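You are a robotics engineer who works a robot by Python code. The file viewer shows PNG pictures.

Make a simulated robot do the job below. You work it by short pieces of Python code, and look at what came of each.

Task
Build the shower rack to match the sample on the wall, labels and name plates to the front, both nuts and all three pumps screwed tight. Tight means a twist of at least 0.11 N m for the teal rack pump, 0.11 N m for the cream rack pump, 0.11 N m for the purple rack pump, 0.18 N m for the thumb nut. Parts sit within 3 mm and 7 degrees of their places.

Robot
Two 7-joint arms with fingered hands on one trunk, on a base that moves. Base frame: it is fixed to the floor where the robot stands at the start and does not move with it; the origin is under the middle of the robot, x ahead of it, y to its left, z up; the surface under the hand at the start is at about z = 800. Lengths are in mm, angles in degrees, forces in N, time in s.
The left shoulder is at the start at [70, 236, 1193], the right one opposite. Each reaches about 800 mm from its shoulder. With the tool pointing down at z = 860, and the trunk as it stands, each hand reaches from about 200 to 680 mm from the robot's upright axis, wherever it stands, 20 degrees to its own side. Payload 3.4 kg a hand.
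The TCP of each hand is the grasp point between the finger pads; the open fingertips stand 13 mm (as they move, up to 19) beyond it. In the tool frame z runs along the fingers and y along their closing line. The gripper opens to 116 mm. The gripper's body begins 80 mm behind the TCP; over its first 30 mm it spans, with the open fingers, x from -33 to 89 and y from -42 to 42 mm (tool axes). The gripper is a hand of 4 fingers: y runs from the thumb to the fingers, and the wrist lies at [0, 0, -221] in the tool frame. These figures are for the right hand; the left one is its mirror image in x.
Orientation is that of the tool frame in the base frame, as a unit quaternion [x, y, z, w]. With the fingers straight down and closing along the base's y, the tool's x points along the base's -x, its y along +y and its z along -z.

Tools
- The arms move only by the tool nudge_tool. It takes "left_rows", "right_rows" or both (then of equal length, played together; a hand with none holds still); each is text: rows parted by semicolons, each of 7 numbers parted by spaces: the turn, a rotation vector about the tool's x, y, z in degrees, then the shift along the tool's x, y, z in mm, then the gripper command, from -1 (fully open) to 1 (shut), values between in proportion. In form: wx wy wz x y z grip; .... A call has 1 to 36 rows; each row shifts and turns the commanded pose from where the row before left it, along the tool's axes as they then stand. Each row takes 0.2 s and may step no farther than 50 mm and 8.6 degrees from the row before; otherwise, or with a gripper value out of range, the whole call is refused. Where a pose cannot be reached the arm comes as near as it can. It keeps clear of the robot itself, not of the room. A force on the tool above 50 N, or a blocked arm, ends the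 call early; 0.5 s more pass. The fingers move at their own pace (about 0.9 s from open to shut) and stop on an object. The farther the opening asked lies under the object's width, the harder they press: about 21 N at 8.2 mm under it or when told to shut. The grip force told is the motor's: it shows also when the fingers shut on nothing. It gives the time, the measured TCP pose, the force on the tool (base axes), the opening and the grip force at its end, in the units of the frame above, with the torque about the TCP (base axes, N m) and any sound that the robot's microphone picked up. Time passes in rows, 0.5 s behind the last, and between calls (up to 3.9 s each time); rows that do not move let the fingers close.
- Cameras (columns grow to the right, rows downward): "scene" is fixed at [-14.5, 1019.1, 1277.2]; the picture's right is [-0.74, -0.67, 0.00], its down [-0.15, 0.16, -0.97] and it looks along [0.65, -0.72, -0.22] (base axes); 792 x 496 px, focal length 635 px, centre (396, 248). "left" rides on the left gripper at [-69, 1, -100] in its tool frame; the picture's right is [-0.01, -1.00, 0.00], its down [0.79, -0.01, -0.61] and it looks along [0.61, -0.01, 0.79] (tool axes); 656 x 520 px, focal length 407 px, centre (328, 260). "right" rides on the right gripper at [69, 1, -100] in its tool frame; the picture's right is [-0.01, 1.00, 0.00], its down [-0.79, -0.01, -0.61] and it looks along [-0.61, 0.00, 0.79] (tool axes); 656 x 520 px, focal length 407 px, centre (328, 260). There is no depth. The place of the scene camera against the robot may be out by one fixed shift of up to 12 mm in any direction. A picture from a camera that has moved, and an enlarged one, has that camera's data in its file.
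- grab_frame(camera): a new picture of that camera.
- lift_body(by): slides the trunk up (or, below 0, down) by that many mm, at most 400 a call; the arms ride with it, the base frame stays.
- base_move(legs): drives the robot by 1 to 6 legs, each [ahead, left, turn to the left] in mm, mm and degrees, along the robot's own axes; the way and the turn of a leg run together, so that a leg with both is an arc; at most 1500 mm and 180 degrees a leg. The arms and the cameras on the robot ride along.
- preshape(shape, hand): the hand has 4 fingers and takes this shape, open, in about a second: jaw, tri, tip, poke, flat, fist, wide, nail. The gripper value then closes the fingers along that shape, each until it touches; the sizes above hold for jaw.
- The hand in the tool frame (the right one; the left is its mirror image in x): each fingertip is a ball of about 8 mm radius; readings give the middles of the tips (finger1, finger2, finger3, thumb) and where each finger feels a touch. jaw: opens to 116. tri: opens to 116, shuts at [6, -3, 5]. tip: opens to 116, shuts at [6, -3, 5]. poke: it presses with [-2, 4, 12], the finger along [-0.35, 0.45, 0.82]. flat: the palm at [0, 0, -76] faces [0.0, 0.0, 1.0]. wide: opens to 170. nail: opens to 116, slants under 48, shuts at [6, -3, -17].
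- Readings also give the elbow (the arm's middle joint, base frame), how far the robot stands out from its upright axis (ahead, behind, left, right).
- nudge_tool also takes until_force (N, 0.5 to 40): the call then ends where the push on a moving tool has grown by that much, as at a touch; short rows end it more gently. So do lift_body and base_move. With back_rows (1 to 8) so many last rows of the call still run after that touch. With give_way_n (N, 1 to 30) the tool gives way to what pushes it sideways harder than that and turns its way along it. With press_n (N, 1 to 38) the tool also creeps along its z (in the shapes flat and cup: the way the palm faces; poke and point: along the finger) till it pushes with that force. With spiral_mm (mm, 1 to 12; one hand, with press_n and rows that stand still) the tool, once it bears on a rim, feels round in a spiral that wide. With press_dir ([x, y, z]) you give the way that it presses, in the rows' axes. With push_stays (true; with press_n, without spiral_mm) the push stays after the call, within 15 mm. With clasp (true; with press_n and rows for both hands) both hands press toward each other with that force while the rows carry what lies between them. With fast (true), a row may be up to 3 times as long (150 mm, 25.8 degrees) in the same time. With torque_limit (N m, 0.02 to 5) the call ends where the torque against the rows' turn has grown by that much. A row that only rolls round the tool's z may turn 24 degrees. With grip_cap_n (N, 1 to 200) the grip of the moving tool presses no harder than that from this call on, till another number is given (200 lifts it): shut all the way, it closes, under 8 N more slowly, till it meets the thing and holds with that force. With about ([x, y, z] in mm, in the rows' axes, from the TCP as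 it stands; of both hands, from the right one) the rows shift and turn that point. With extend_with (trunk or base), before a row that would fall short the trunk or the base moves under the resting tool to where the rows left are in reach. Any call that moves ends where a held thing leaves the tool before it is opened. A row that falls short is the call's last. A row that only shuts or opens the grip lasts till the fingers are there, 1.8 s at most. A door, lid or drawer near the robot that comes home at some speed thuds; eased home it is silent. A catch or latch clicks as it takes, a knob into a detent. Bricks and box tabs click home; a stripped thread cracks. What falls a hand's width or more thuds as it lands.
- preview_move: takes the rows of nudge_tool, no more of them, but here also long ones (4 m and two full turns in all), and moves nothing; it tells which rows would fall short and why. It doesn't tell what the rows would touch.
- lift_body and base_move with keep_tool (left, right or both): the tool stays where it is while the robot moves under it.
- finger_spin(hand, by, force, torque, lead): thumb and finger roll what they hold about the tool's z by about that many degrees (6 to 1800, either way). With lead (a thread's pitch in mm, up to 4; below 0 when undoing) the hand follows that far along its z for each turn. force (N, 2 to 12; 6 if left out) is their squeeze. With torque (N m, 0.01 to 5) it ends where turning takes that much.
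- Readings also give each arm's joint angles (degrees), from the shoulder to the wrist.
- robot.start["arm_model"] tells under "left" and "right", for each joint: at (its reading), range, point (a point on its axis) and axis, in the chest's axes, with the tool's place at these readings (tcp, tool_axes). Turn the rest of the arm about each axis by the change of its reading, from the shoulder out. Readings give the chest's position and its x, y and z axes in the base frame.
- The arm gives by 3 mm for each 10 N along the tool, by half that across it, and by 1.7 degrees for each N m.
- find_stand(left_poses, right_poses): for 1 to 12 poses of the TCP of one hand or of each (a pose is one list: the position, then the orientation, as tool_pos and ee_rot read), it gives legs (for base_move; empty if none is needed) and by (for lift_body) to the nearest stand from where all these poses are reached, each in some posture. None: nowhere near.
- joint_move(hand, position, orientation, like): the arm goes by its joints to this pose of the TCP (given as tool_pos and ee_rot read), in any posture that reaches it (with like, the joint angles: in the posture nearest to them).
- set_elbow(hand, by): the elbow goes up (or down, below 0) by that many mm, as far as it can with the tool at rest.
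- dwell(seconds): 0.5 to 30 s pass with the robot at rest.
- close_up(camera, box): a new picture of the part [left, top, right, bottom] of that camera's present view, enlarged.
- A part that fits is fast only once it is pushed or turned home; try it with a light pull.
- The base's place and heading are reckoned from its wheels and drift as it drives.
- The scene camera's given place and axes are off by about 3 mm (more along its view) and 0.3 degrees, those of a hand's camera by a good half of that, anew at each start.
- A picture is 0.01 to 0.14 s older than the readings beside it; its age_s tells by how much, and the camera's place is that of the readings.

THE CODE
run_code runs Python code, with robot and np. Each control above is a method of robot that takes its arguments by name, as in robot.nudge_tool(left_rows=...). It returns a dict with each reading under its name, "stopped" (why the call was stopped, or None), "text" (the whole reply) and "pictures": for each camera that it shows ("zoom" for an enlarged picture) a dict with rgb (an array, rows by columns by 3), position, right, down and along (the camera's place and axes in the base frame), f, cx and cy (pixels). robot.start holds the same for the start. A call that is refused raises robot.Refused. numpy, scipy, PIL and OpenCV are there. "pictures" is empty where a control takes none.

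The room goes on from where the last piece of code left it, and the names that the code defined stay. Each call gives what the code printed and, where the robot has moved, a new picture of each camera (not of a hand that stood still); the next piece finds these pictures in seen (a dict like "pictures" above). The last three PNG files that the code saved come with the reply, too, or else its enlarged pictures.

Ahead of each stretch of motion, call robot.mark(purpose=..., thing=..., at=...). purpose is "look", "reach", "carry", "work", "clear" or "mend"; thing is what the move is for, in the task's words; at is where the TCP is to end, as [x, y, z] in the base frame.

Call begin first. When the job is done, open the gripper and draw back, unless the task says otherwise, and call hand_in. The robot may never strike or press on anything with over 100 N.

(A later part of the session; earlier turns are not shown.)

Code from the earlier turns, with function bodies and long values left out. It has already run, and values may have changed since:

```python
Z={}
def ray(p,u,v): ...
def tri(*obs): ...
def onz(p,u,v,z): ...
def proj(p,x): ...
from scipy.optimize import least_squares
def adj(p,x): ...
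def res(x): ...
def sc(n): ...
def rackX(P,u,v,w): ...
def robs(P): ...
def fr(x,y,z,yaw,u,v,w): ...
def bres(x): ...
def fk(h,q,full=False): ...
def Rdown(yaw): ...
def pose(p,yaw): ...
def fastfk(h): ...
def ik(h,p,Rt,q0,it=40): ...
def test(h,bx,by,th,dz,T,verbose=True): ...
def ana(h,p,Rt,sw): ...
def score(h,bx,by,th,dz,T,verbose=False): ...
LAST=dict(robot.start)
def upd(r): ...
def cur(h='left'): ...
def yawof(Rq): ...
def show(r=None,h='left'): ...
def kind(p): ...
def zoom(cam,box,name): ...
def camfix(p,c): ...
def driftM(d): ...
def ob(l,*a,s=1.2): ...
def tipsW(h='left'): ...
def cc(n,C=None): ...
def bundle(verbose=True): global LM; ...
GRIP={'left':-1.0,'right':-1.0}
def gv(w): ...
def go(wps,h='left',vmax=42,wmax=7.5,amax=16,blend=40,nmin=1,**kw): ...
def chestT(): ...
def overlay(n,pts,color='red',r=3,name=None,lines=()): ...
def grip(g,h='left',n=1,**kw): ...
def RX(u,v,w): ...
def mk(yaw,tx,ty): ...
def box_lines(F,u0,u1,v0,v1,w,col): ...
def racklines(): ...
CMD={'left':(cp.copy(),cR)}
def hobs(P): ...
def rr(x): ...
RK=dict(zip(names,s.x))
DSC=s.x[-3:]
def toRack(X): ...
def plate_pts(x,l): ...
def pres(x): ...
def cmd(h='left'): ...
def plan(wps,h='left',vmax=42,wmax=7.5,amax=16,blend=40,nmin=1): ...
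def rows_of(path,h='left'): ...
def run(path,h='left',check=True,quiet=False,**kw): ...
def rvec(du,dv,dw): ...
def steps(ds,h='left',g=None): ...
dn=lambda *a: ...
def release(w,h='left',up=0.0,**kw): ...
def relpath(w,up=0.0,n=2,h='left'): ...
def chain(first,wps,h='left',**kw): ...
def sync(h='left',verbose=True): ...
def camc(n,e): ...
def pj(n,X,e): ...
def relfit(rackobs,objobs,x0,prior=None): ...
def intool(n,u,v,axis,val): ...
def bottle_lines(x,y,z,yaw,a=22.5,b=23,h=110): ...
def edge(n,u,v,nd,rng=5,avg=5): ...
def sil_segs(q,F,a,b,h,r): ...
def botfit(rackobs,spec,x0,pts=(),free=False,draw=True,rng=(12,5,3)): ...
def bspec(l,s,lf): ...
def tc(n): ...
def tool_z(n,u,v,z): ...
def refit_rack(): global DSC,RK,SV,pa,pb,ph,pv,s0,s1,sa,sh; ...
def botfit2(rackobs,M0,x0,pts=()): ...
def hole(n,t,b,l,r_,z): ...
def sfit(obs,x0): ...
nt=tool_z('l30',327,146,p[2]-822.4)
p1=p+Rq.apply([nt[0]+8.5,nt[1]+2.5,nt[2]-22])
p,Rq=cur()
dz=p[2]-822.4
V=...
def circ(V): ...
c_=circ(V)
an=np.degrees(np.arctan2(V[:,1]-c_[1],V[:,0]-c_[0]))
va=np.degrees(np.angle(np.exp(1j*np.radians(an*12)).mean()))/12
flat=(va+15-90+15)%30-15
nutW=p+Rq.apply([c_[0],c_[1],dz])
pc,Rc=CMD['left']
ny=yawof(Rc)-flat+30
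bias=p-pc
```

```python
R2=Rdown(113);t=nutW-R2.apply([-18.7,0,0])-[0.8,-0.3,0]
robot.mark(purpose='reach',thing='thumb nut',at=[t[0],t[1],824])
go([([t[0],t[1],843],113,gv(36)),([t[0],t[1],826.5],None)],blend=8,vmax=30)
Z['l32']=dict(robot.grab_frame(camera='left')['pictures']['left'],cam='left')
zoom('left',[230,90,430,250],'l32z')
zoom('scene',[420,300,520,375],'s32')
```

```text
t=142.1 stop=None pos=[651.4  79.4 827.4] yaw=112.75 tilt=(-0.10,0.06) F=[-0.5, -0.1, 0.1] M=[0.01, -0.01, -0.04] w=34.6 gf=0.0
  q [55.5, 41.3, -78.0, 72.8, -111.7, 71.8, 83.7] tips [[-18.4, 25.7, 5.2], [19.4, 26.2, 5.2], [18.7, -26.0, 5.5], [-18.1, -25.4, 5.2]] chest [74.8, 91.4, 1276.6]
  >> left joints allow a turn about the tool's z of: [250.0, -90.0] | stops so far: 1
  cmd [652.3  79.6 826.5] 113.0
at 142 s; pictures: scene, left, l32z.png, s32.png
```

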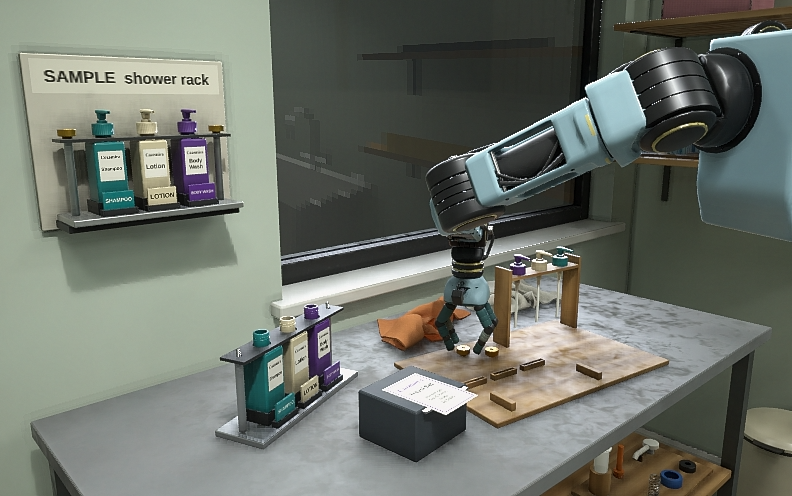

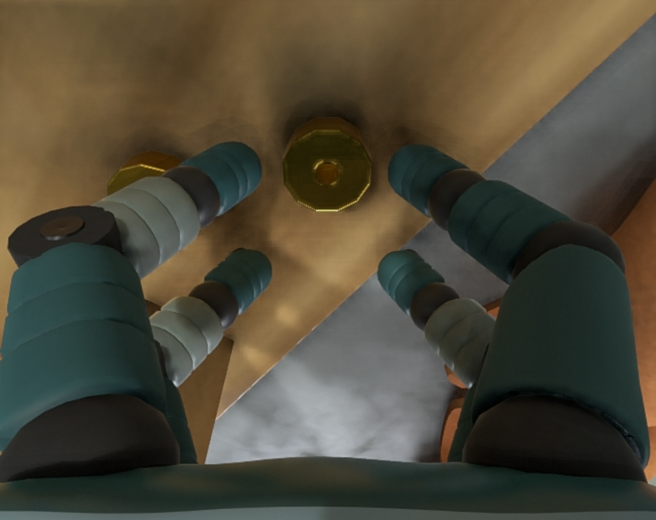

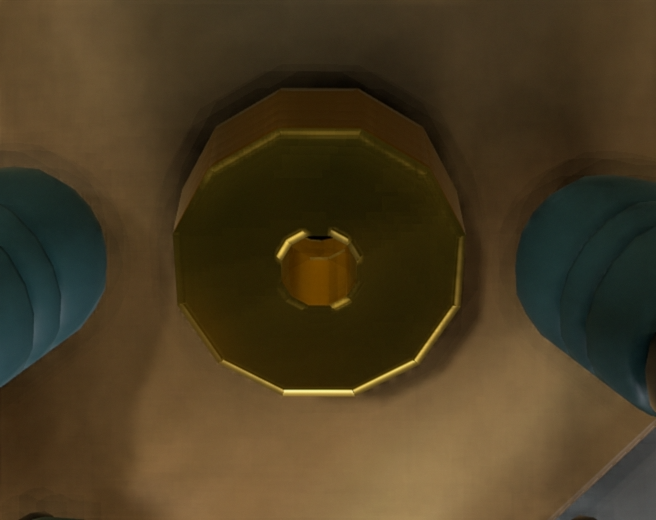

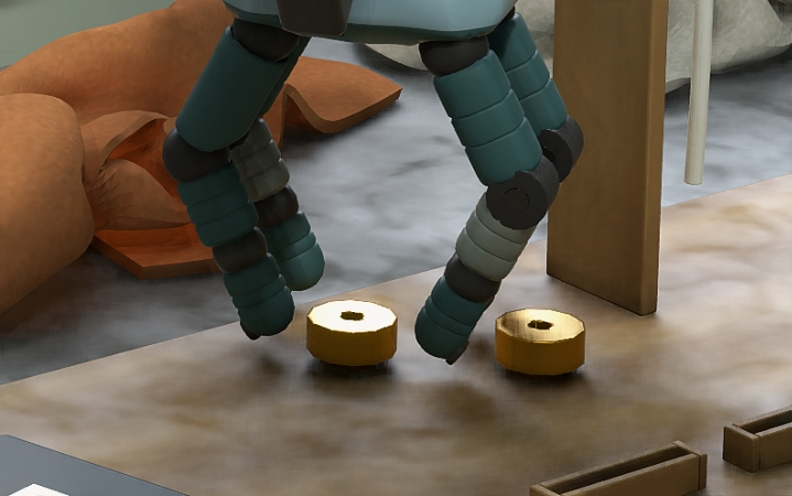

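```python
p,Rq=cur();dz=p[2]-822.4
V=np.array([tool_z('l32z',u,v,dz+0.3)[:2] for u,v in [(175,232),(208,168),(279,130),(361,130),(429,170),(464,235),(460,305),(418,361),(354,395),(283,394),(221,361),(178,304)]]);c_=circ(V);print(c_)
pc,Rc=CMD['left'];p1=pc+Rc.apply([c_[0]+18.5,c_[1]*0.8,3.3])
run([(p1,Rc,gv(32)),(p1,Rc,gv(32)),(p1,Rc,1.0)],grip_cap_n=10)
zoom('left',[230,90,430,250],'l33z')
zoom('scene',[420,300,520,375],'s33')
```

```text
[-17.5  -0.7  12.9]
t=144.0 stop=None pos=[651.7  79.1 823.5] yaw=112.68 tilt=(-0.10,0.06) F=[-0.3, 1.5, 0.2] M=[0.01, 0.05, -0.01] w=17.7 gf=0.0
  q [55.3, 40.7, -78.1, 71.8, -111.8, 71.4, 83.4] tips [[-18.4, 19.0, 4.0], [19.3, 8.7, 4.0], [18.6, -7.7, 5.2], [-17.9, -20.3, 3.4]] chest [74.8, 91.4, 1276.6]
  >> left_mean force: [0.16, -0.09, 0.29] | right_mean force: [0.17, 0.14, -0.12] | left joints allow a turn about the tool's z of: [250.0, -90.0] | stops so far: 1
  cmd [653.2  78.9 823.2] 113.0
at 144 s; pictures: scene, left, l33z.png, s33.png
```

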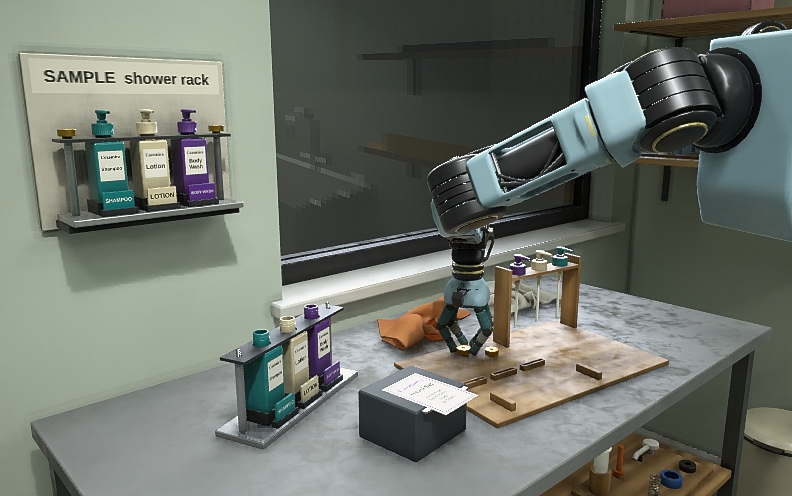

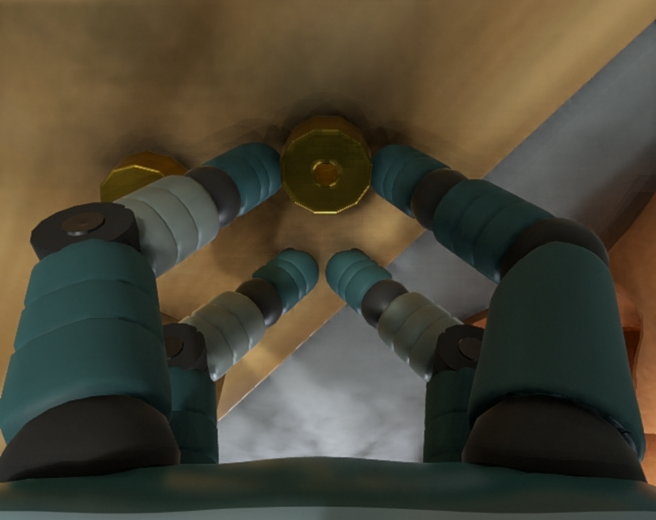

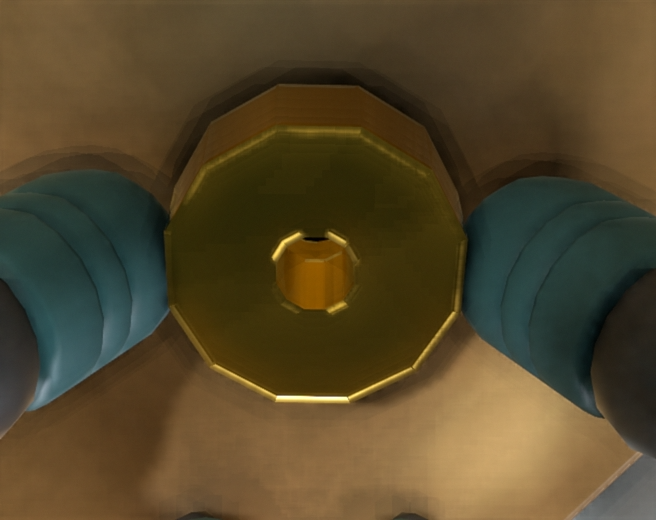

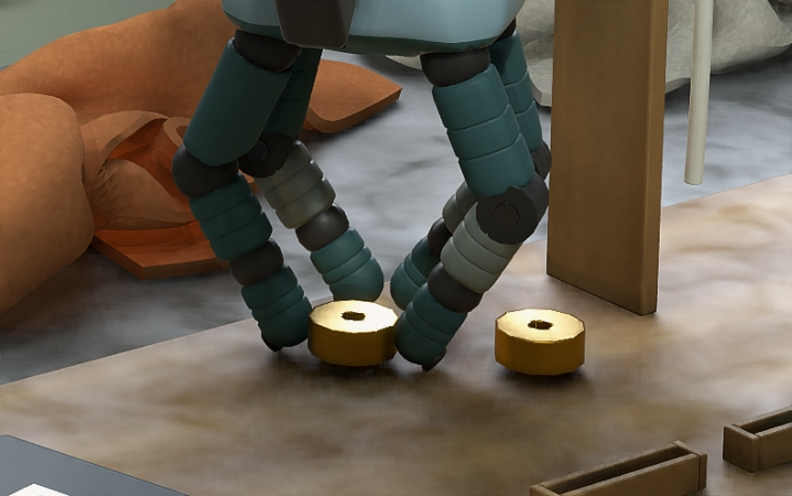

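```python
r=grip(1.0,n=2)
zoom('left',[230,90,430,250],'l34z')
```

```text
t=145.0 stop=None pos=[651.7  79.1 823.5] yaw=112.68 tilt=(-0.10,0.06) F=[-0.7, -0.1, 1.2] M=[0.0, 0.03, 0.02] w=14.4 gf=9.5
  q [55.3, 40.7, -78.1, 71.8, -111.8, 71.4, 83.4] tips [[-19.0, 16.6, 4.2], [19.1, 6.6, 4.0], [19.2, -4.8, 4.2], [-18.3, -18.5, 4.0]] chest [74.8, 91.4, 1276.6]
  >> left_mean force: [-0.58, -0.07, -0.14] | left_touch: [[-18.5, 10.0, 3.6], -, -, [-18.7, -13.6, 4.2]] | right_mean force: [-0.01, -0.21, 0.08] | left joints allow a turn about the tool's z of: [250.0, -90.0] | stops so far: 1
at 145 s; pictures: scene, left, l34z.png
```

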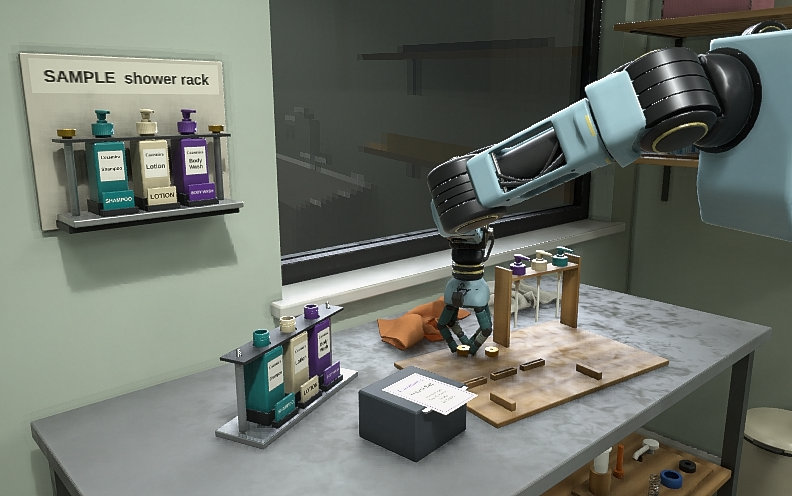

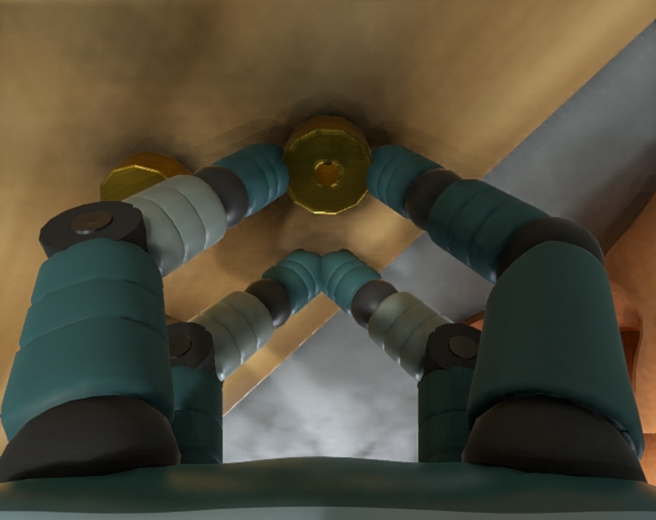

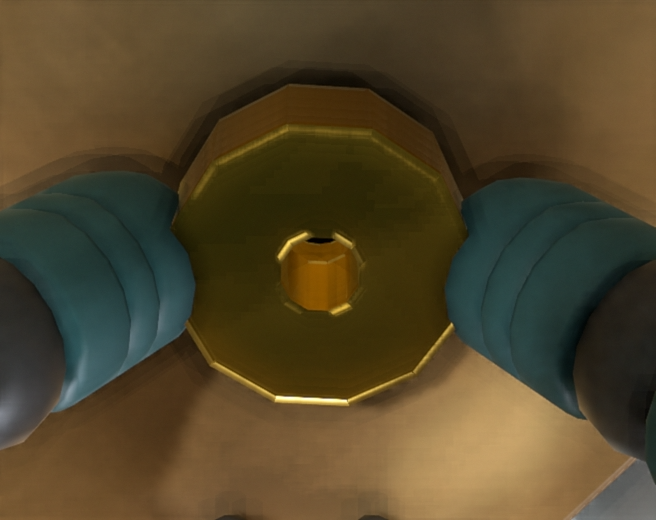

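```python
NUT=np.array([-18,-1.2,0])
stR=RX(120,0,RK['Hs']);R2=Rdown(110);t=stR-R2.apply(NUT)+[-0.6,-0.6,0]
robot.mark(purpose='carry',thing='thumb nut',at=[t[0],t[1],951])
p,Rq=CMD['left']
go([(p+[0,3,45],None),([p[0]+25,p[1]+60,975],None),([t[0],t[1]-10,1000],110),([t[0],t[1],982],None)],blend=40,vmax=36)
Z['l35']=dict(robot.grab_frame(camera='left')['pictures']['left'],cam='left')
zoom('left',[230,60,430,230],'l35z')
zoom('scene',[275,250,385,333],'s35')
```

```text
t=148.9 stop=None pos=[787.2 298.9 981.8] yaw=109.95 tilt=(0.19,-0.13) F=[0.0, -0.4, -0.2] M=[0.02, 0.01, -0.02] w=14.0 gf=10.2
  q [69.1, 58.4, -67.5, 52.9, -101.2, 86.6, 41.2] tips [[-18.8, 15.2, 3.9], [19.1, 6.6, 4.0], [19.2, -4.8, 4.2], [-17.7, -18.8, 4.2]] chest [75.6, 92.1, 1276.8]
  >> left_touch: [[-19.3, 11.9, 3.8], -, -, [-17.9, -13.0, 3.7]] | left joints allow a turn about the tool's z of: [210.0, -130.0] | stops so far: 1
  cmd [786.8 298.5 982. ] 110.0
at 149 s; pictures: scene, left, l35z.png, s35.png
```

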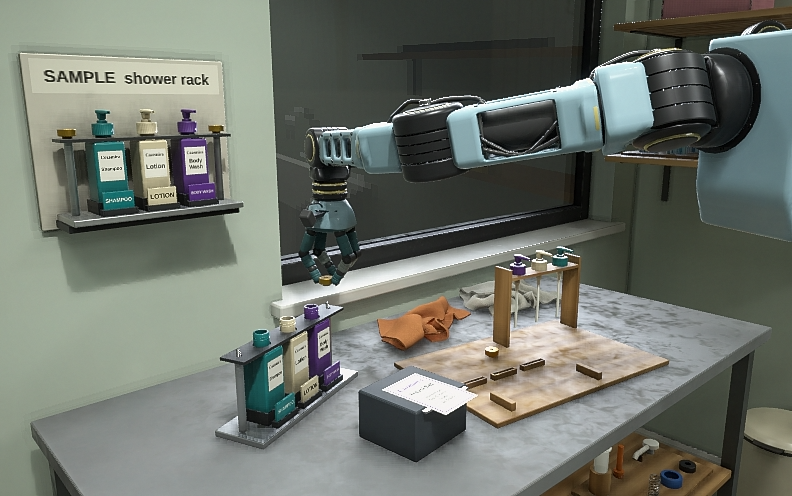

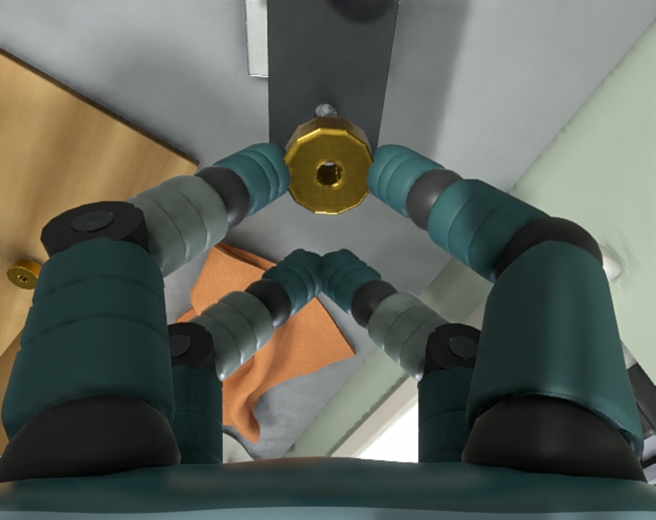

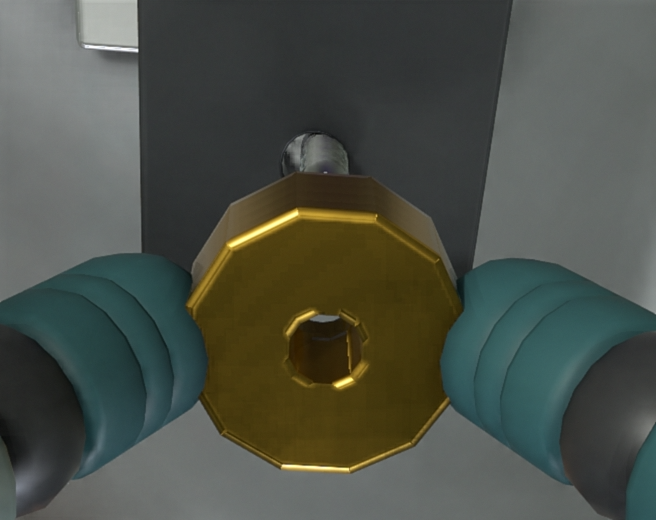

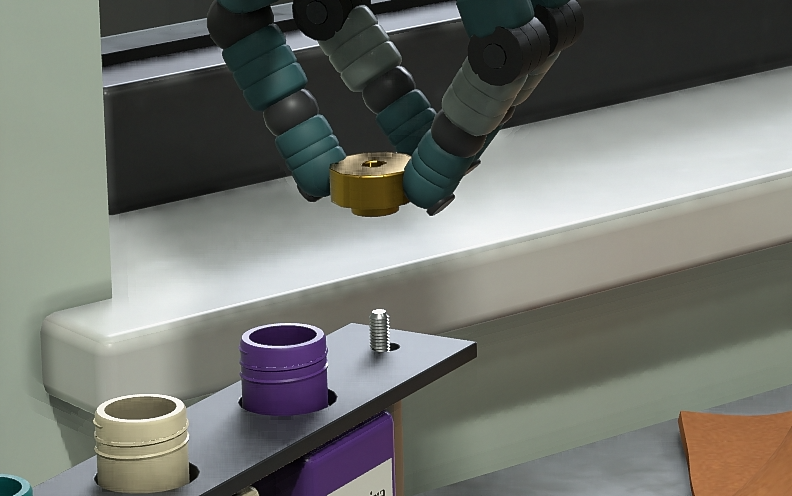

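```python
def scq(n):
    q=dict(cc(n));q['position']=q['position']-DSC;return q
N,e=tri((cc('l35z'),326,348),(scq('s35'),374,163));print('nut',N,e,toRack(N))
S_,e=tri((cc('l35z'),322,181),(scq('s35'),379,312));print('stud top',S_,e,toRack(S_))
B_,e=tri((cc('l35z'),321,158),(scq('s35'),380,348));print('stud base',B_,e,toRack(B_))
print('hole',toRack(onz(cc('l35z'),315,160,RK['z']+116.2)))
p,Rq=cur();print('nut in tool',Rq.inv().apply(N-p),'stud in tool',Rq.inv().apply(S_-p))
for z in [0.5,1.5]:
    V=np.array([tool_z('l35z',u,v,z)[:2] for u,v in [(226,244),(298,209),(377,213),(441,258),(413,446),(351,471),(280,468),(220,433),(187,306)]]);print(z,circ(V))
print(tool_z('l35z',321,158,p[2]-RK['z']-116.2),tool_z('l35z',315,160,p[2]-RK['z']-116.2),tool_z('l35z',315,130,p[2]-RK['z']-116.2))
```

```text
nut [781.5 317.3 982.8] [0.3, 0.3] [119.   -0.7 172.8]
stud top [781.4 316.9 937.6] [0.4, 0.4] [119.3  -0.8 127.5]
stud base [781.8 316.3 926.3] [0.6, 0.6] [120.   -0.6 116.3]
hole [120.7  -1.9 116.2]
nut in tool [-19.2  -0.9  -1.1] stud in tool [-19.   -0.6  44.2]
0.5 [-19.5  -1.3  12.9]
1.5 [-19.   -1.3  13. ]
[-19.   -0.9  55.6] [-18.7  -0.1  55.6] [-22.4  -0.1  55.6]
at 149 s; pictures: none, as the robot has not moved
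```

```python
p,Rq=CMD['left'];p1=p+rvec(0.5,0,0)
path=[(p1-[0,0,d],Rq,1.0) for d in np.cumsum([4,5,5,5,4,3,2,1.5,1,1,1,1,1,1,0.8,0.8])]
r=run(path,until_force=2.0)
zoom('scene',[290,275,370,335],'s36')
zoom('left',[230,60,430,230],'l36z')
```

```text
t=152.4 stop=None pos=[788.4 298.4 945.2] yaw=109.79 tilt=(0.19,-0.13) F=[-0.4, -0.5, -0.6] M=[-0.01, 0.02, -0.02] w=14.0 gf=10.1
  q [65.8, 55.8, -68.0, 48.7, -101.0, 82.1, 39.6] tips [[-18.8, 15.2, 3.9], [19.1, 6.6, 4.0], [19.2, -4.8, 4.2], [-17.7, -18.8, 4.2]] chest [75.6, 92.1, 1276.8]
  >> left_touch: [[-19.1, 10.9, 4.8], -, -, [-18.0, -13.4, 4.4]] | left joints allow a turn about the tool's z of: [210.0, -130.0] | stops so far: 1
  cmd [787.  298.1 944.9] 110.0
at 152 s; pictures: scene, left, s36.png, l36z.png
```

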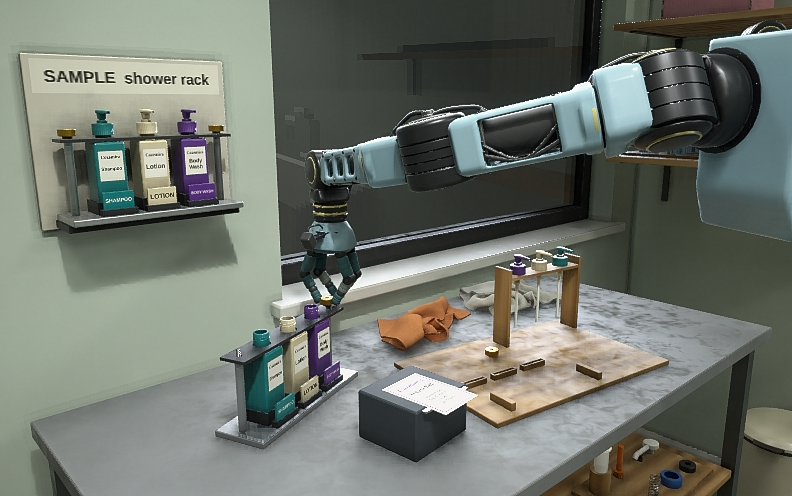

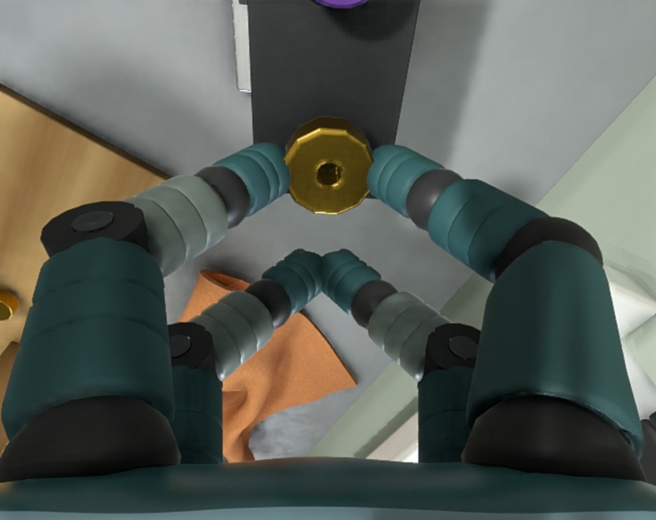

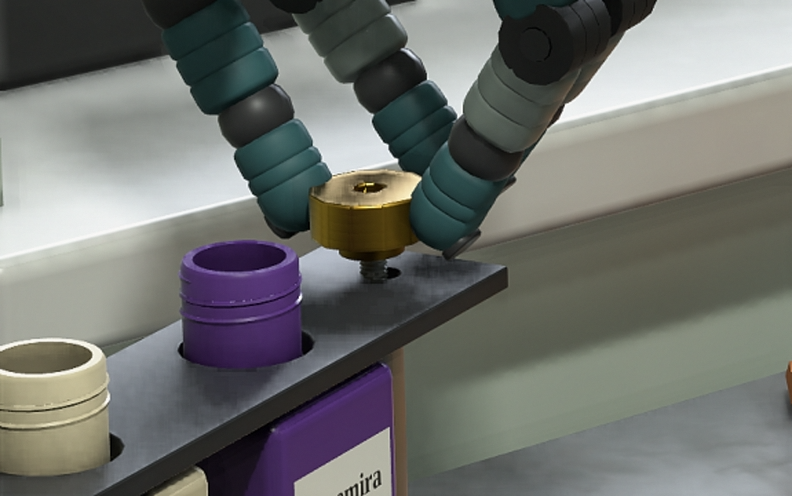

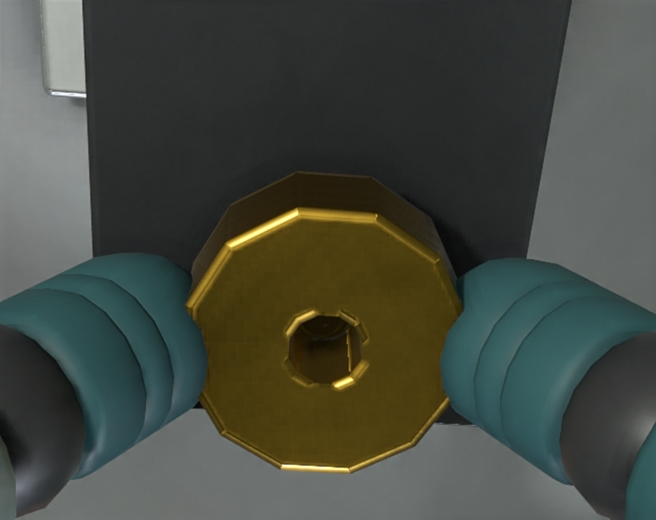

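```python
r=run(steps(dn(0.8,0.8,0.8,0.8,0.8,0.8,0.8,0.7)),until_force=2.0)
zoom('scene',[290,275,370,335],'s37')
```

```text
t=153.0 stop=stopped in row 1 (left hand): the force on the tool changed by as much as was asked; the commanded pose now lies on the row's line, as far along as the tool got pos=[787.9 297.  945.8] yaw=109.95 tilt=(0.12,-0.23) F=[-0.6, -1.5, -2.2] M=[-0.05, 0.0, 0.02] w=13.8 gf=9.9
  q [65.7, 55.8, -68.0, 48.8, -101.0, 82.0, 39.6] tips [[-18.8, 16.4, 4.2], [19.1, 6.6, 4.0], [19.2, -4.8, 4.2], [-18.9, -17.8, 3.9]] chest [75.7, 92.0, 1276.8]
  >> left_touch: [[-19.9, 11.1, 4.4], -, -, [-18.5, -12.6, 2.9]] | left joints allow a turn about the tool's z of: [210.0, -130.0] | stops so far: 1 | stopped in row 1 (left hand): the force on the tool changed by as much as was asked; the commanded pose now lies on the row's line, as far along as the tool got
  cmd [787.9 297.  945.8] 109.95
at 153 s; pictures: scene, s37.png
```

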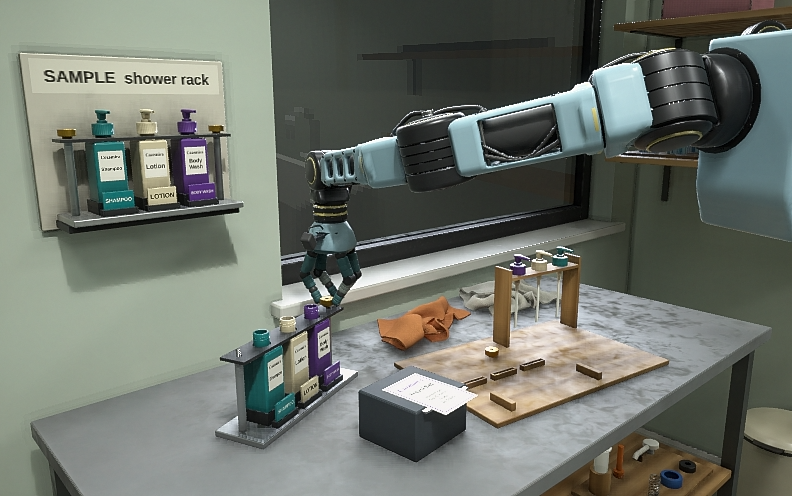

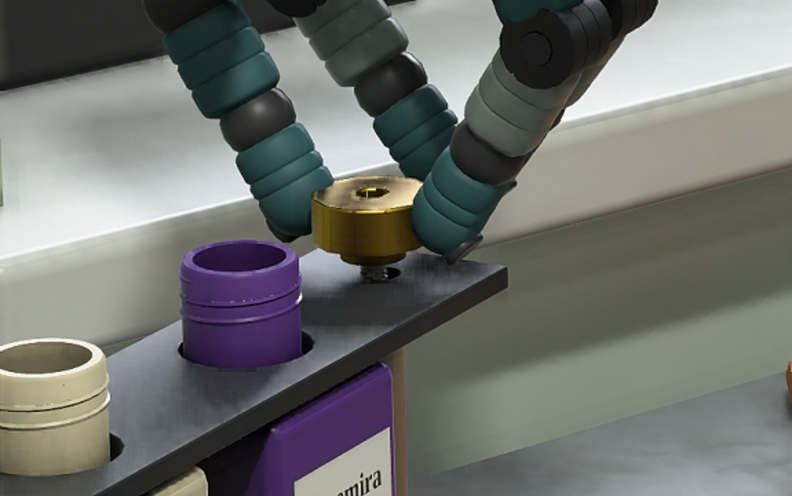

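```python
p,_=cur()
robot.mark(purpose='work',thing='thumb nut',at=[p[0],p[1],940])
r=upd(robot.finger_spin(hand='left',by=12,force=6,lead=1.5,torque=0.2));show(r)
zoom('scene',[290,275,370,335],'s38')
zoom('left',[230,60,430,230],'l38z')
```

```text
t=165.1 stop=None pos=[787.8 297.  946.3] yaw=97.86 tilt=(0.31,0.18) F=[0.2, -0.7, 0.2] M=[-0.01, 0.01, 0.01] w=16.2 gf=0.1
  q [65.9, 55.9, -68.4, 49.1, -101.1, 81.9, 27.9] tips [[-18.9, 22.9, 4.3], [19.1, 10.7, 5.0], [18.9, -8.6, 4.9], [-18.0, -17.4, 3.8]] chest [75.6, 92.1, 1276.8]
  >> left_mean force: [-0.22, -0.05, -0.01] | right_mean force: [-0.06, -0.06, 0.02] | stops so far: 1 | fingers rolled: 12.0 | strokes: 1
at 165 s; pictures: scene, left, s38.png, l38z.png
```

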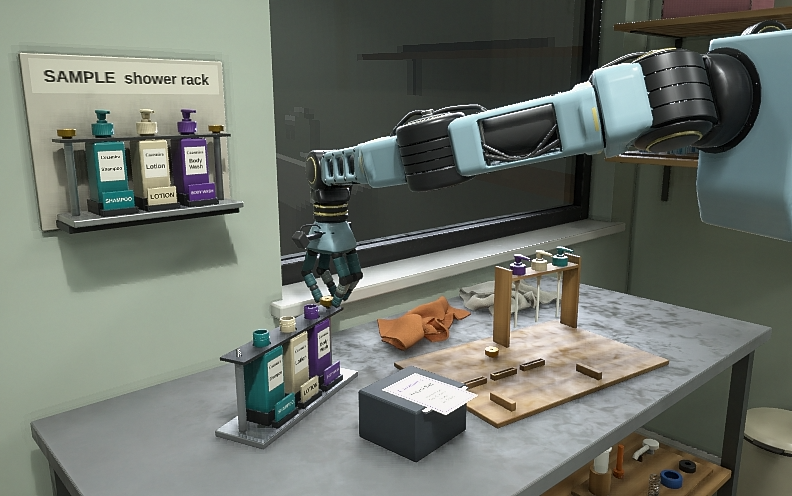

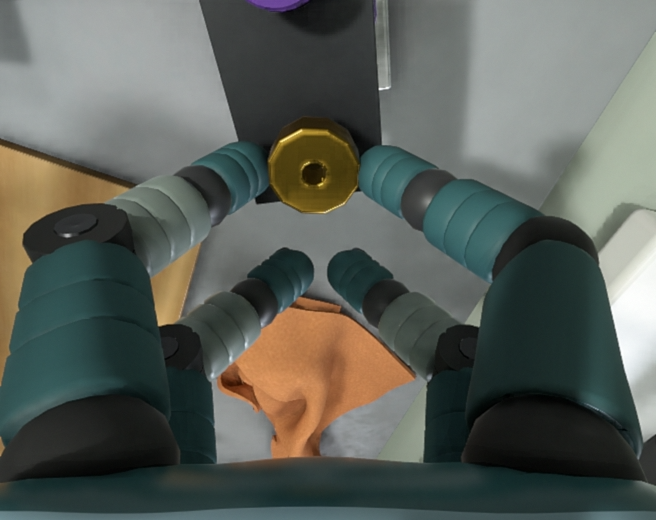

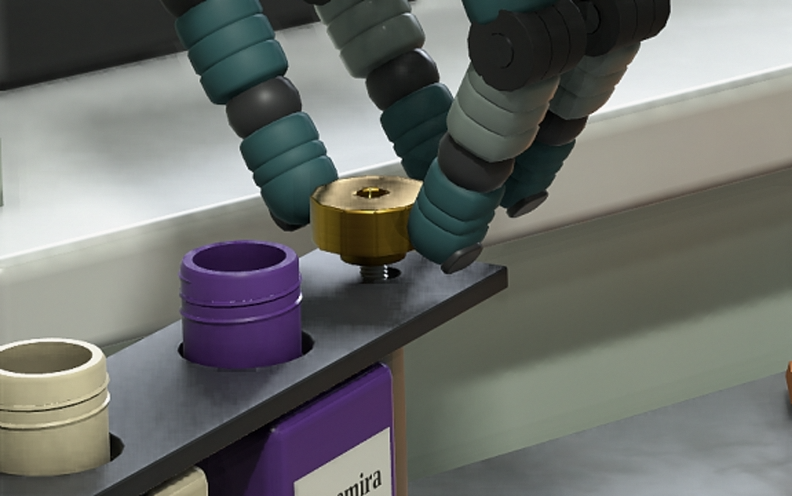

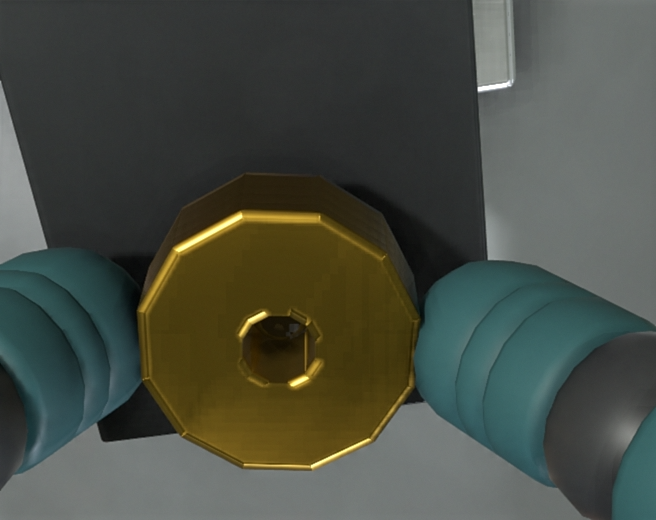

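```python
GRIP['left']=gv(28);CMD['left']=sync()
def nutfit(n,pts,r=13.0):
    """nut top vertices -> centre in tool frame, depth from the known radius"""
    def f(x): return np.array([np.linalg.norm(tool_z(n,u,v,x[2])[:2]-x[:2])-r for u,v in pts])
    s=least_squares(f,[-19,0,0]);V=np.array([tool_z(n,u,v,s.x[2])[:2] for u,v in pts])-s.x[:2]
    va=np.degrees(np.angle(np.exp(12j*np.arctan2(V[:,1],V[:,0])).mean()))/12
    return s.x,(va+15-90+15)%30-15
print(nutfit('l35z',[(226,244),(298,209),(377,213),(441,258),(413,446),(351,471),(280,468),(220,433),(187,306)],12.75))
c_,fl=nutfit('l38z',[(139,311),(174,249),(242,210),(322,213),(387,256),(420,319),(414,387),(374,441),(312,469),(243,467),(181,434),(143,378)],12.75);print(c_,fl)
AX=np.array([-18.6,0,0])
def roll_rows(total,g,vmax=22,a=8):
    n=1
    while True:
        k=np.arange(n);v=np.minimum(vmax,np.minimum((k+1)*a,(n-k)*a))
        if v.sum()>=abs(total):break
        n+=1
    return [f'0 0 {x:.3f} 0 0 0 {g:.3f}' for x in v*total/v.sum()]
rows=[f'0 0 0 {(c_[0]-AX[0])*0.8:.2f} {c_[1]*0.9:.2f} 0.8 {gv(35):.3f}',f'0 0 0 0 0 0 {gv(35):.3f}']
r=upd(robot.nudge_tool(left_rows='; '.join(rows)));GRIP['left']=gv(35)
rows=roll_rows(-120+fl,gv(35))
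r=upd(robot.nudge_tool(left_rows='; '.join(rows),about=AX.tolist()));show(r)
zoom('left',[230,60,430,230],'l39z')
zoom('scene',[290,275,370,335],'s39')
```

```text
sync [787.2 297.7 945.1] 98.0 [0.27, -0.17] was [787.9 297.  945.8] 109.95 meas [787.8 297.  946.3] 20
(array([-19.9,  -1.3,  -0.4]), np.float64(3.7448193224278157))
[-19.3   2.9   0.8] 1.5264392238045161
Traceback (most recent call last):
  File "code77", line 22, in <module>
    r=upd(robot.nudge_tool(left_rows='; '.join(rows),about=AX.tolist()));show(r)
          ~~~~~~~~~~~~~~~~^^^^^^^^^^^^^^^^^^^^^^^^^^^^^^^^^^^^^^^^^^^^^
Refused: row 2 steps farther than a row can; nothing moved
at 168 s; pictures: scene, left
```

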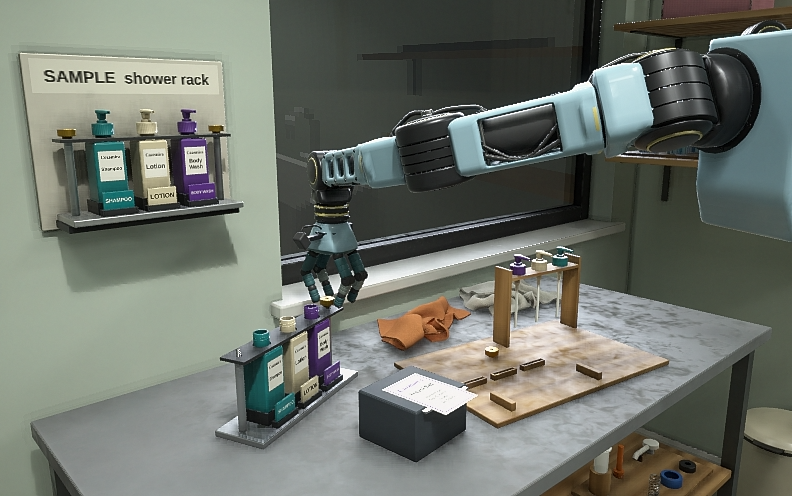

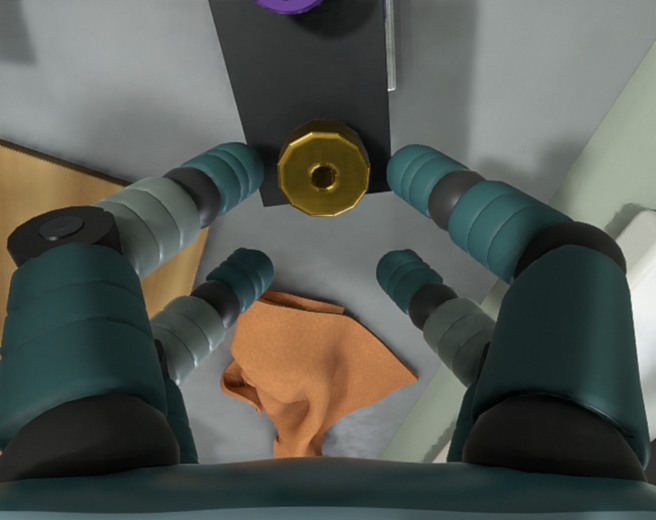

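```python
CMD['left']=sync()
def orbit(dyaw,g,dz=0.0,step=8.4,a=3.0,ax=None,start=None):
    p,Rq=start or CMD['left'];ax=AX if ax is None else ax;A=p+Rq.apply(ax);n=1
    while True:
        k=np.arange(n);v=np.minimum(step,np.minimum((k+1)*a,(n-k)*a))
        if v.sum()>=abs(dyaw):break
        n+=1
    out=[];y0=yawof(Rq)
    for s in np.cumsum(v)/v.sum():
        R2=Rdown(y0+dyaw*s);out.append((A+[0,0,dz*s]-R2.apply(ax),R2,g))
    return out
def runfast(path,**kw):
    return run(path,check=False,fast=True,**kw)
r=runfast(orbit(118.5,gv(35),step=14,a=5))
zoom('left',[230,60,430,230],'l39z')
zoom('scene',[290,275,370,335],'s39')
```

```text
sync [784.4 297.9 944.8] 97.88 [0.14, -0.09] was [787.2 297.7 945.1] 98.0 meas [786.  297.3 944.3] 20
t=171.3 stop=None pos=[796.2 328.2 945.3] yaw=-143.64 tilt=(-0.14,0.07) F=[-0.5, 0.8, -0.5] M=[0.02, 0.02, -0.01] w=35.1 gf=0.1
  q [65.7, 53.6, -64.2, 39.4, -103.4, 82.7, 138.4] tips [[-19.0, 24.9, 4.2], [19.4, 25.0, 5.2], [18.2, -26.4, 4.6], [-17.8, -25.9, 5.1]] chest [75.5, 92.2, 1276.8]
  >> left joints allow a turn about the tool's z of: [310.0, -30.0] | stops so far: 1
  cmd [796.8 327.4 944.7] -143.62
at 171 s; pictures: scene, left, l39z.png, s39.png
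```

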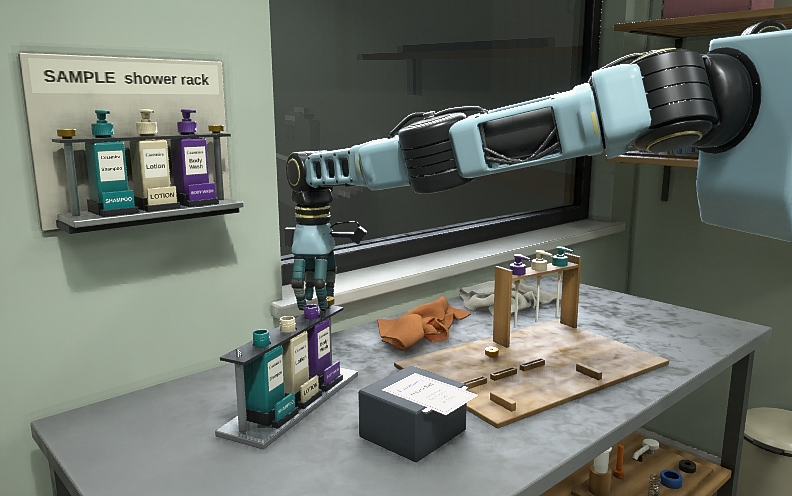

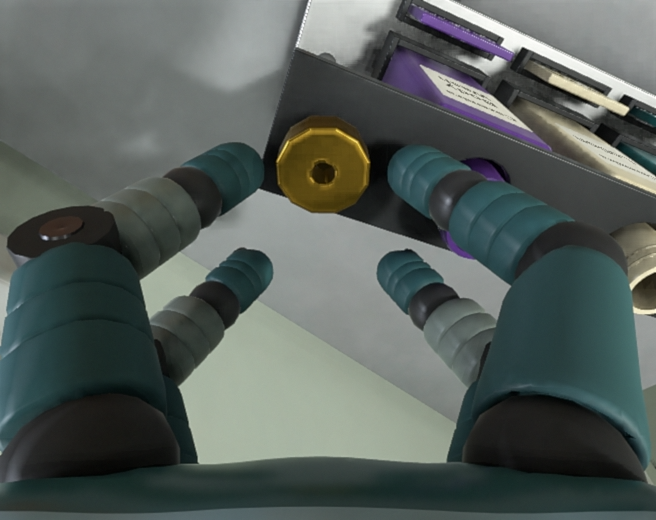

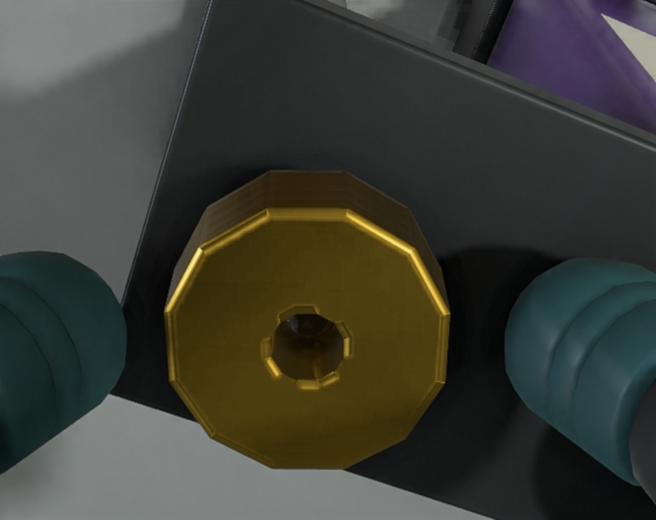

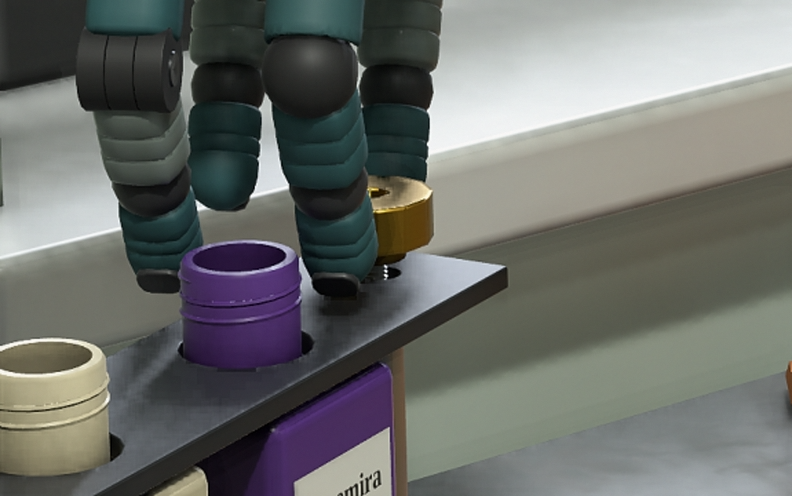

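```python
c_,fl=nutfit('l39z',[(165,314),(199,248),(267,209),(347,210),(415,250),(450,316),(446,384),(407,440),(343,469),(273,468),(211,438),(170,381)],12.75);print(c_,fl)
def axtorque():
    p,Rq=cur();F=np.array(LAST.get('left_mean force',LAST['left_force']));M=np.array(LAST['left_moment']);r_=Rq.apply(AX)/1000
    return (M-np.cross(r_,F))[2]
p,Rq=CMD['left'];p1=p+Rq.apply([(c_[0]-AX[0])*0.5,c_[1]*0.6,0])
run([(p1,Rq,gv(30))],check=False,quiet=True)
r=grip(1.0,grip_cap_n=10)
r=run(orbit(-210,1.0,dz=-0.9),torque_limit=0.15,check=False)
zoom('left',[230,60,430,230],'l40z')
zoom('scene',[290,275,370,335],'s40')
```

```text
[-20.1   0.3  -0.6] -0.19160883690640418
t=173.3 stop=None pos=[796.3 327.6 944.9] yaw=-143.64 tilt=(-0.14,0.07) F=[0.0, -0.5, 0.4] M=[-0.04, 0.0, 0.02] w=16.7 gf=0.2
  q [65.6, 53.8, -64.2, 39.9, -103.4, 82.8, 138.8] tips [[-19.6, 19.7, 5.5], [18.7, 8.6, 5.3], [19.2, -10.2, 4.9], [-17.9, -20.8, 5.1]] chest [75.6, 92.1, 1276.8]
  >> left_mean force: [0.05, 0.02, 0.33] | left_touch: [[-17.1, 13.4, 4.6], -, -, -] | right_mean force: [0.2, -0.14, 0.01] | left joints allow a turn about the tool's z of: [310.0, -30.0] | stops so far: 1
t=179.4 stop=None pos=[764.4 313.4 944.2] yaw=6.42 tilt=(0.01,-0.11) F=[-1.0, 0.4, 0.6] M=[-0.02, 0.03, 0.05] w=14.7 gf=10.1
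  q [62.8, 63.8, -69.3, 60.2, -98.1, 80.7, -60.1] tips [[-19.6, 17.1, 4.0], [18.6, 4.9, 3.6], [19.1, -5.8, 4.1], [-18.6, -17.9, 3.3]] chest [75.4, 92.6, 1276.8]
  >> left_touch: [[-17.9, 11.3, 3.6], -, -, [-18.6, -12.4, 4.6]] | left joints allow a turn about the tool's z of: [110.0, -230.0] | stops so far: 1
  cmd [762.9 313.7 943.8] 6.38
at 179 s; pictures: scene, left, l40z.png, s40.png
```

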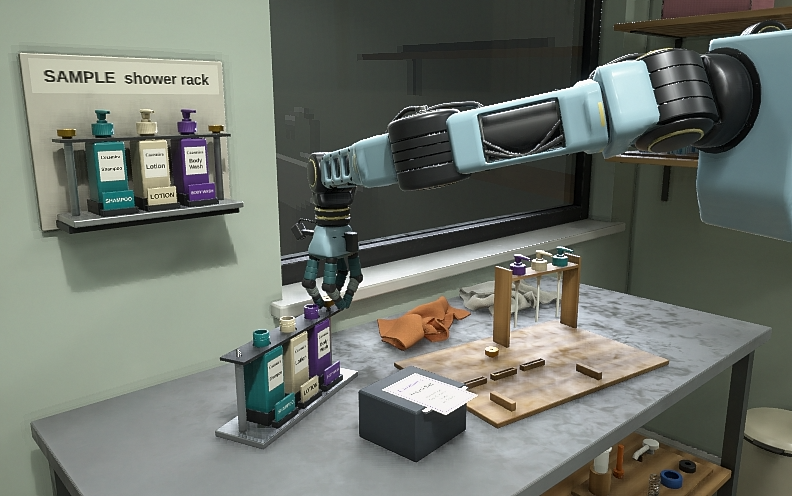

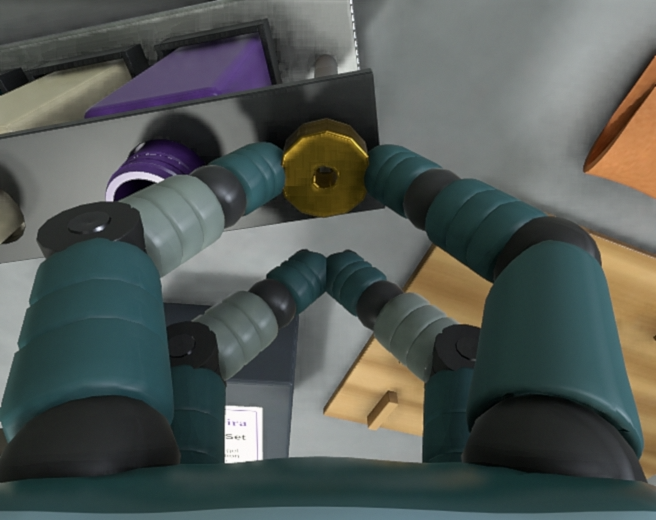

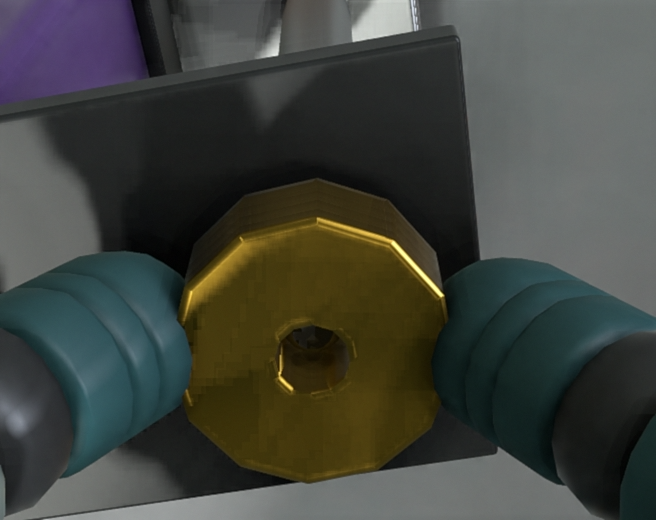

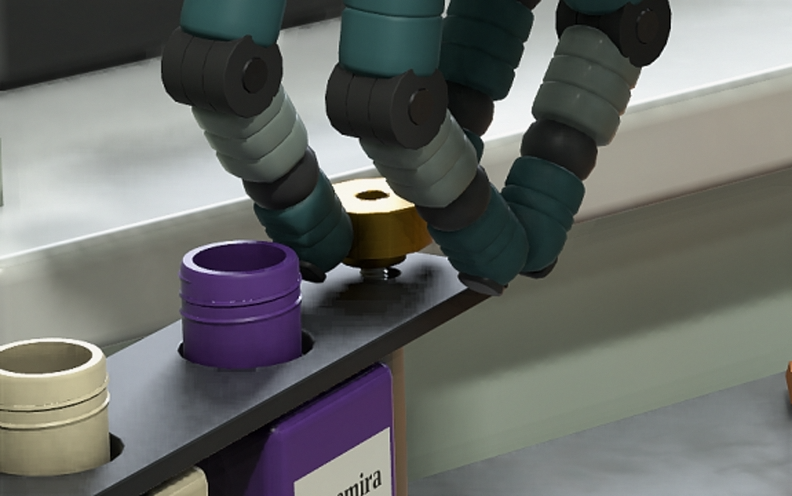

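```python
def stroke(back,fwd,lead=1.5,tl=0.15,wopen=34,cap=10,shift=None,quiet=False):
    p,Rq=CMD['left']
    if back:
        path=[(p,Rq,gv(wopen))]+orbit(back,gv(wopen),step=14,a=5)
        if shift is not None: path=[(a+np.array(shift)*k/(len(path)-1),b,c) for k,(a,b,c) in enumerate(path)]
        runfast(path,quiet=True)
        if LAST['stopped']: show();return None
    p,Rq=CMD['left']
    path=[(p,Rq,1.0)]*4+orbit(-fwd,1.0,dz=-lead*fwd/360)
    r=run(path,torque_limit=tl,check=False,grip_cap_n=cap,quiet=quiet)
    if r['stopped']: CMD['left']=sync()
    return r
for i in range(3):
    r=stroke(210,210,shift=[-0.3,0,0] if i==0 else None)
    if r is None or r['stopped']: break
zoom('left',[230,60,430,230],'l41z')
zoom('scene',[290,275,370,335],'s41')
```

```text
t=191.7 stop=None pos=[762.8 313.7 944.3] yaw=6.07 tilt=(-0.01,0.11) F=[4.9, -0.5, 0.4] M=[0.03, -0.03, -0.01] w=12.8 gf=9.9
  q [61.8, 64.1, -67.7, 61.0, -99.0, 81.0, -60.0] tips [[-18.4, 18.2, 4.1], [18.4, 5.1, 3.8], [19.1, -5.6, 4.0], [-18.8, -18.7, 4.7]] chest [76.2, 92.1, 1276.7]
  >> left_touch: [[-18.9, 12.0, 4.2], -, -, [-17.7, -11.6, 4.1]] | left joints allow a turn about the tool's z of: [110.0, -230.0] | stops so far: 1
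  cmd [762.6 313.7 943. ] 6.38
t=204.1 stop=None pos=[764.1 312.7 944.3] yaw=6.77 tilt=(0.11,0.01) F=[0.3, 1.0, -0.2] M=[0.02, 0.03, 0.03] w=12.8 gf=4.5
  q [61.2, 63.6, -66.6, 60.5, -99.6, 81.3, -59.6] tips [[-19.2, 19.0, 5.0], [19.2, 5.9, 3.6], [18.9, -5.5, 3.6], [-18.6, -16.8, 5.6]] chest [74.3, 91.9, 1276.8]
  >> left_touch: [[-18.1, 12.6, 4.7], -, -, [-18.5, -10.6, 5.4]] | left joints allow a turn about the tool's z of: [110.0, -230.0] | stops so far: 1
  cmd [762.6 313.7 942.1] 6.38
t=217.4 stop=None pos=[763.  314.2 944. ] yaw=6.77 tilt=(-0.11,-0.01) F=[-0.5, 1.1, -0.1] M=[-0.03, 0.02, 0.03] w=15.2 gf=10.3
  q [60.7, 63.6, -65.9, 60.5, -99.8, 81.6, -59.6] tips [[-18.8, 17.7, 5.4], [18.9, 7.0, 2.6], [19.0, -5.4, 3.1], [-19.5, -17.9, 3.6]] chest [74.7, 92.2, 1276.8]
  >> left_touch: [[-20.0, 11.9, 5.2], -, -, [-18.3, -13.1, 4.0]] | left joints allow a turn about the tool's z of: [110.0, -230.0] | stops so far: 1
  cmd [762.6 313.7 941.2] 6.38
at 217 s; pictures: scene, l41z.png, s41.png
```

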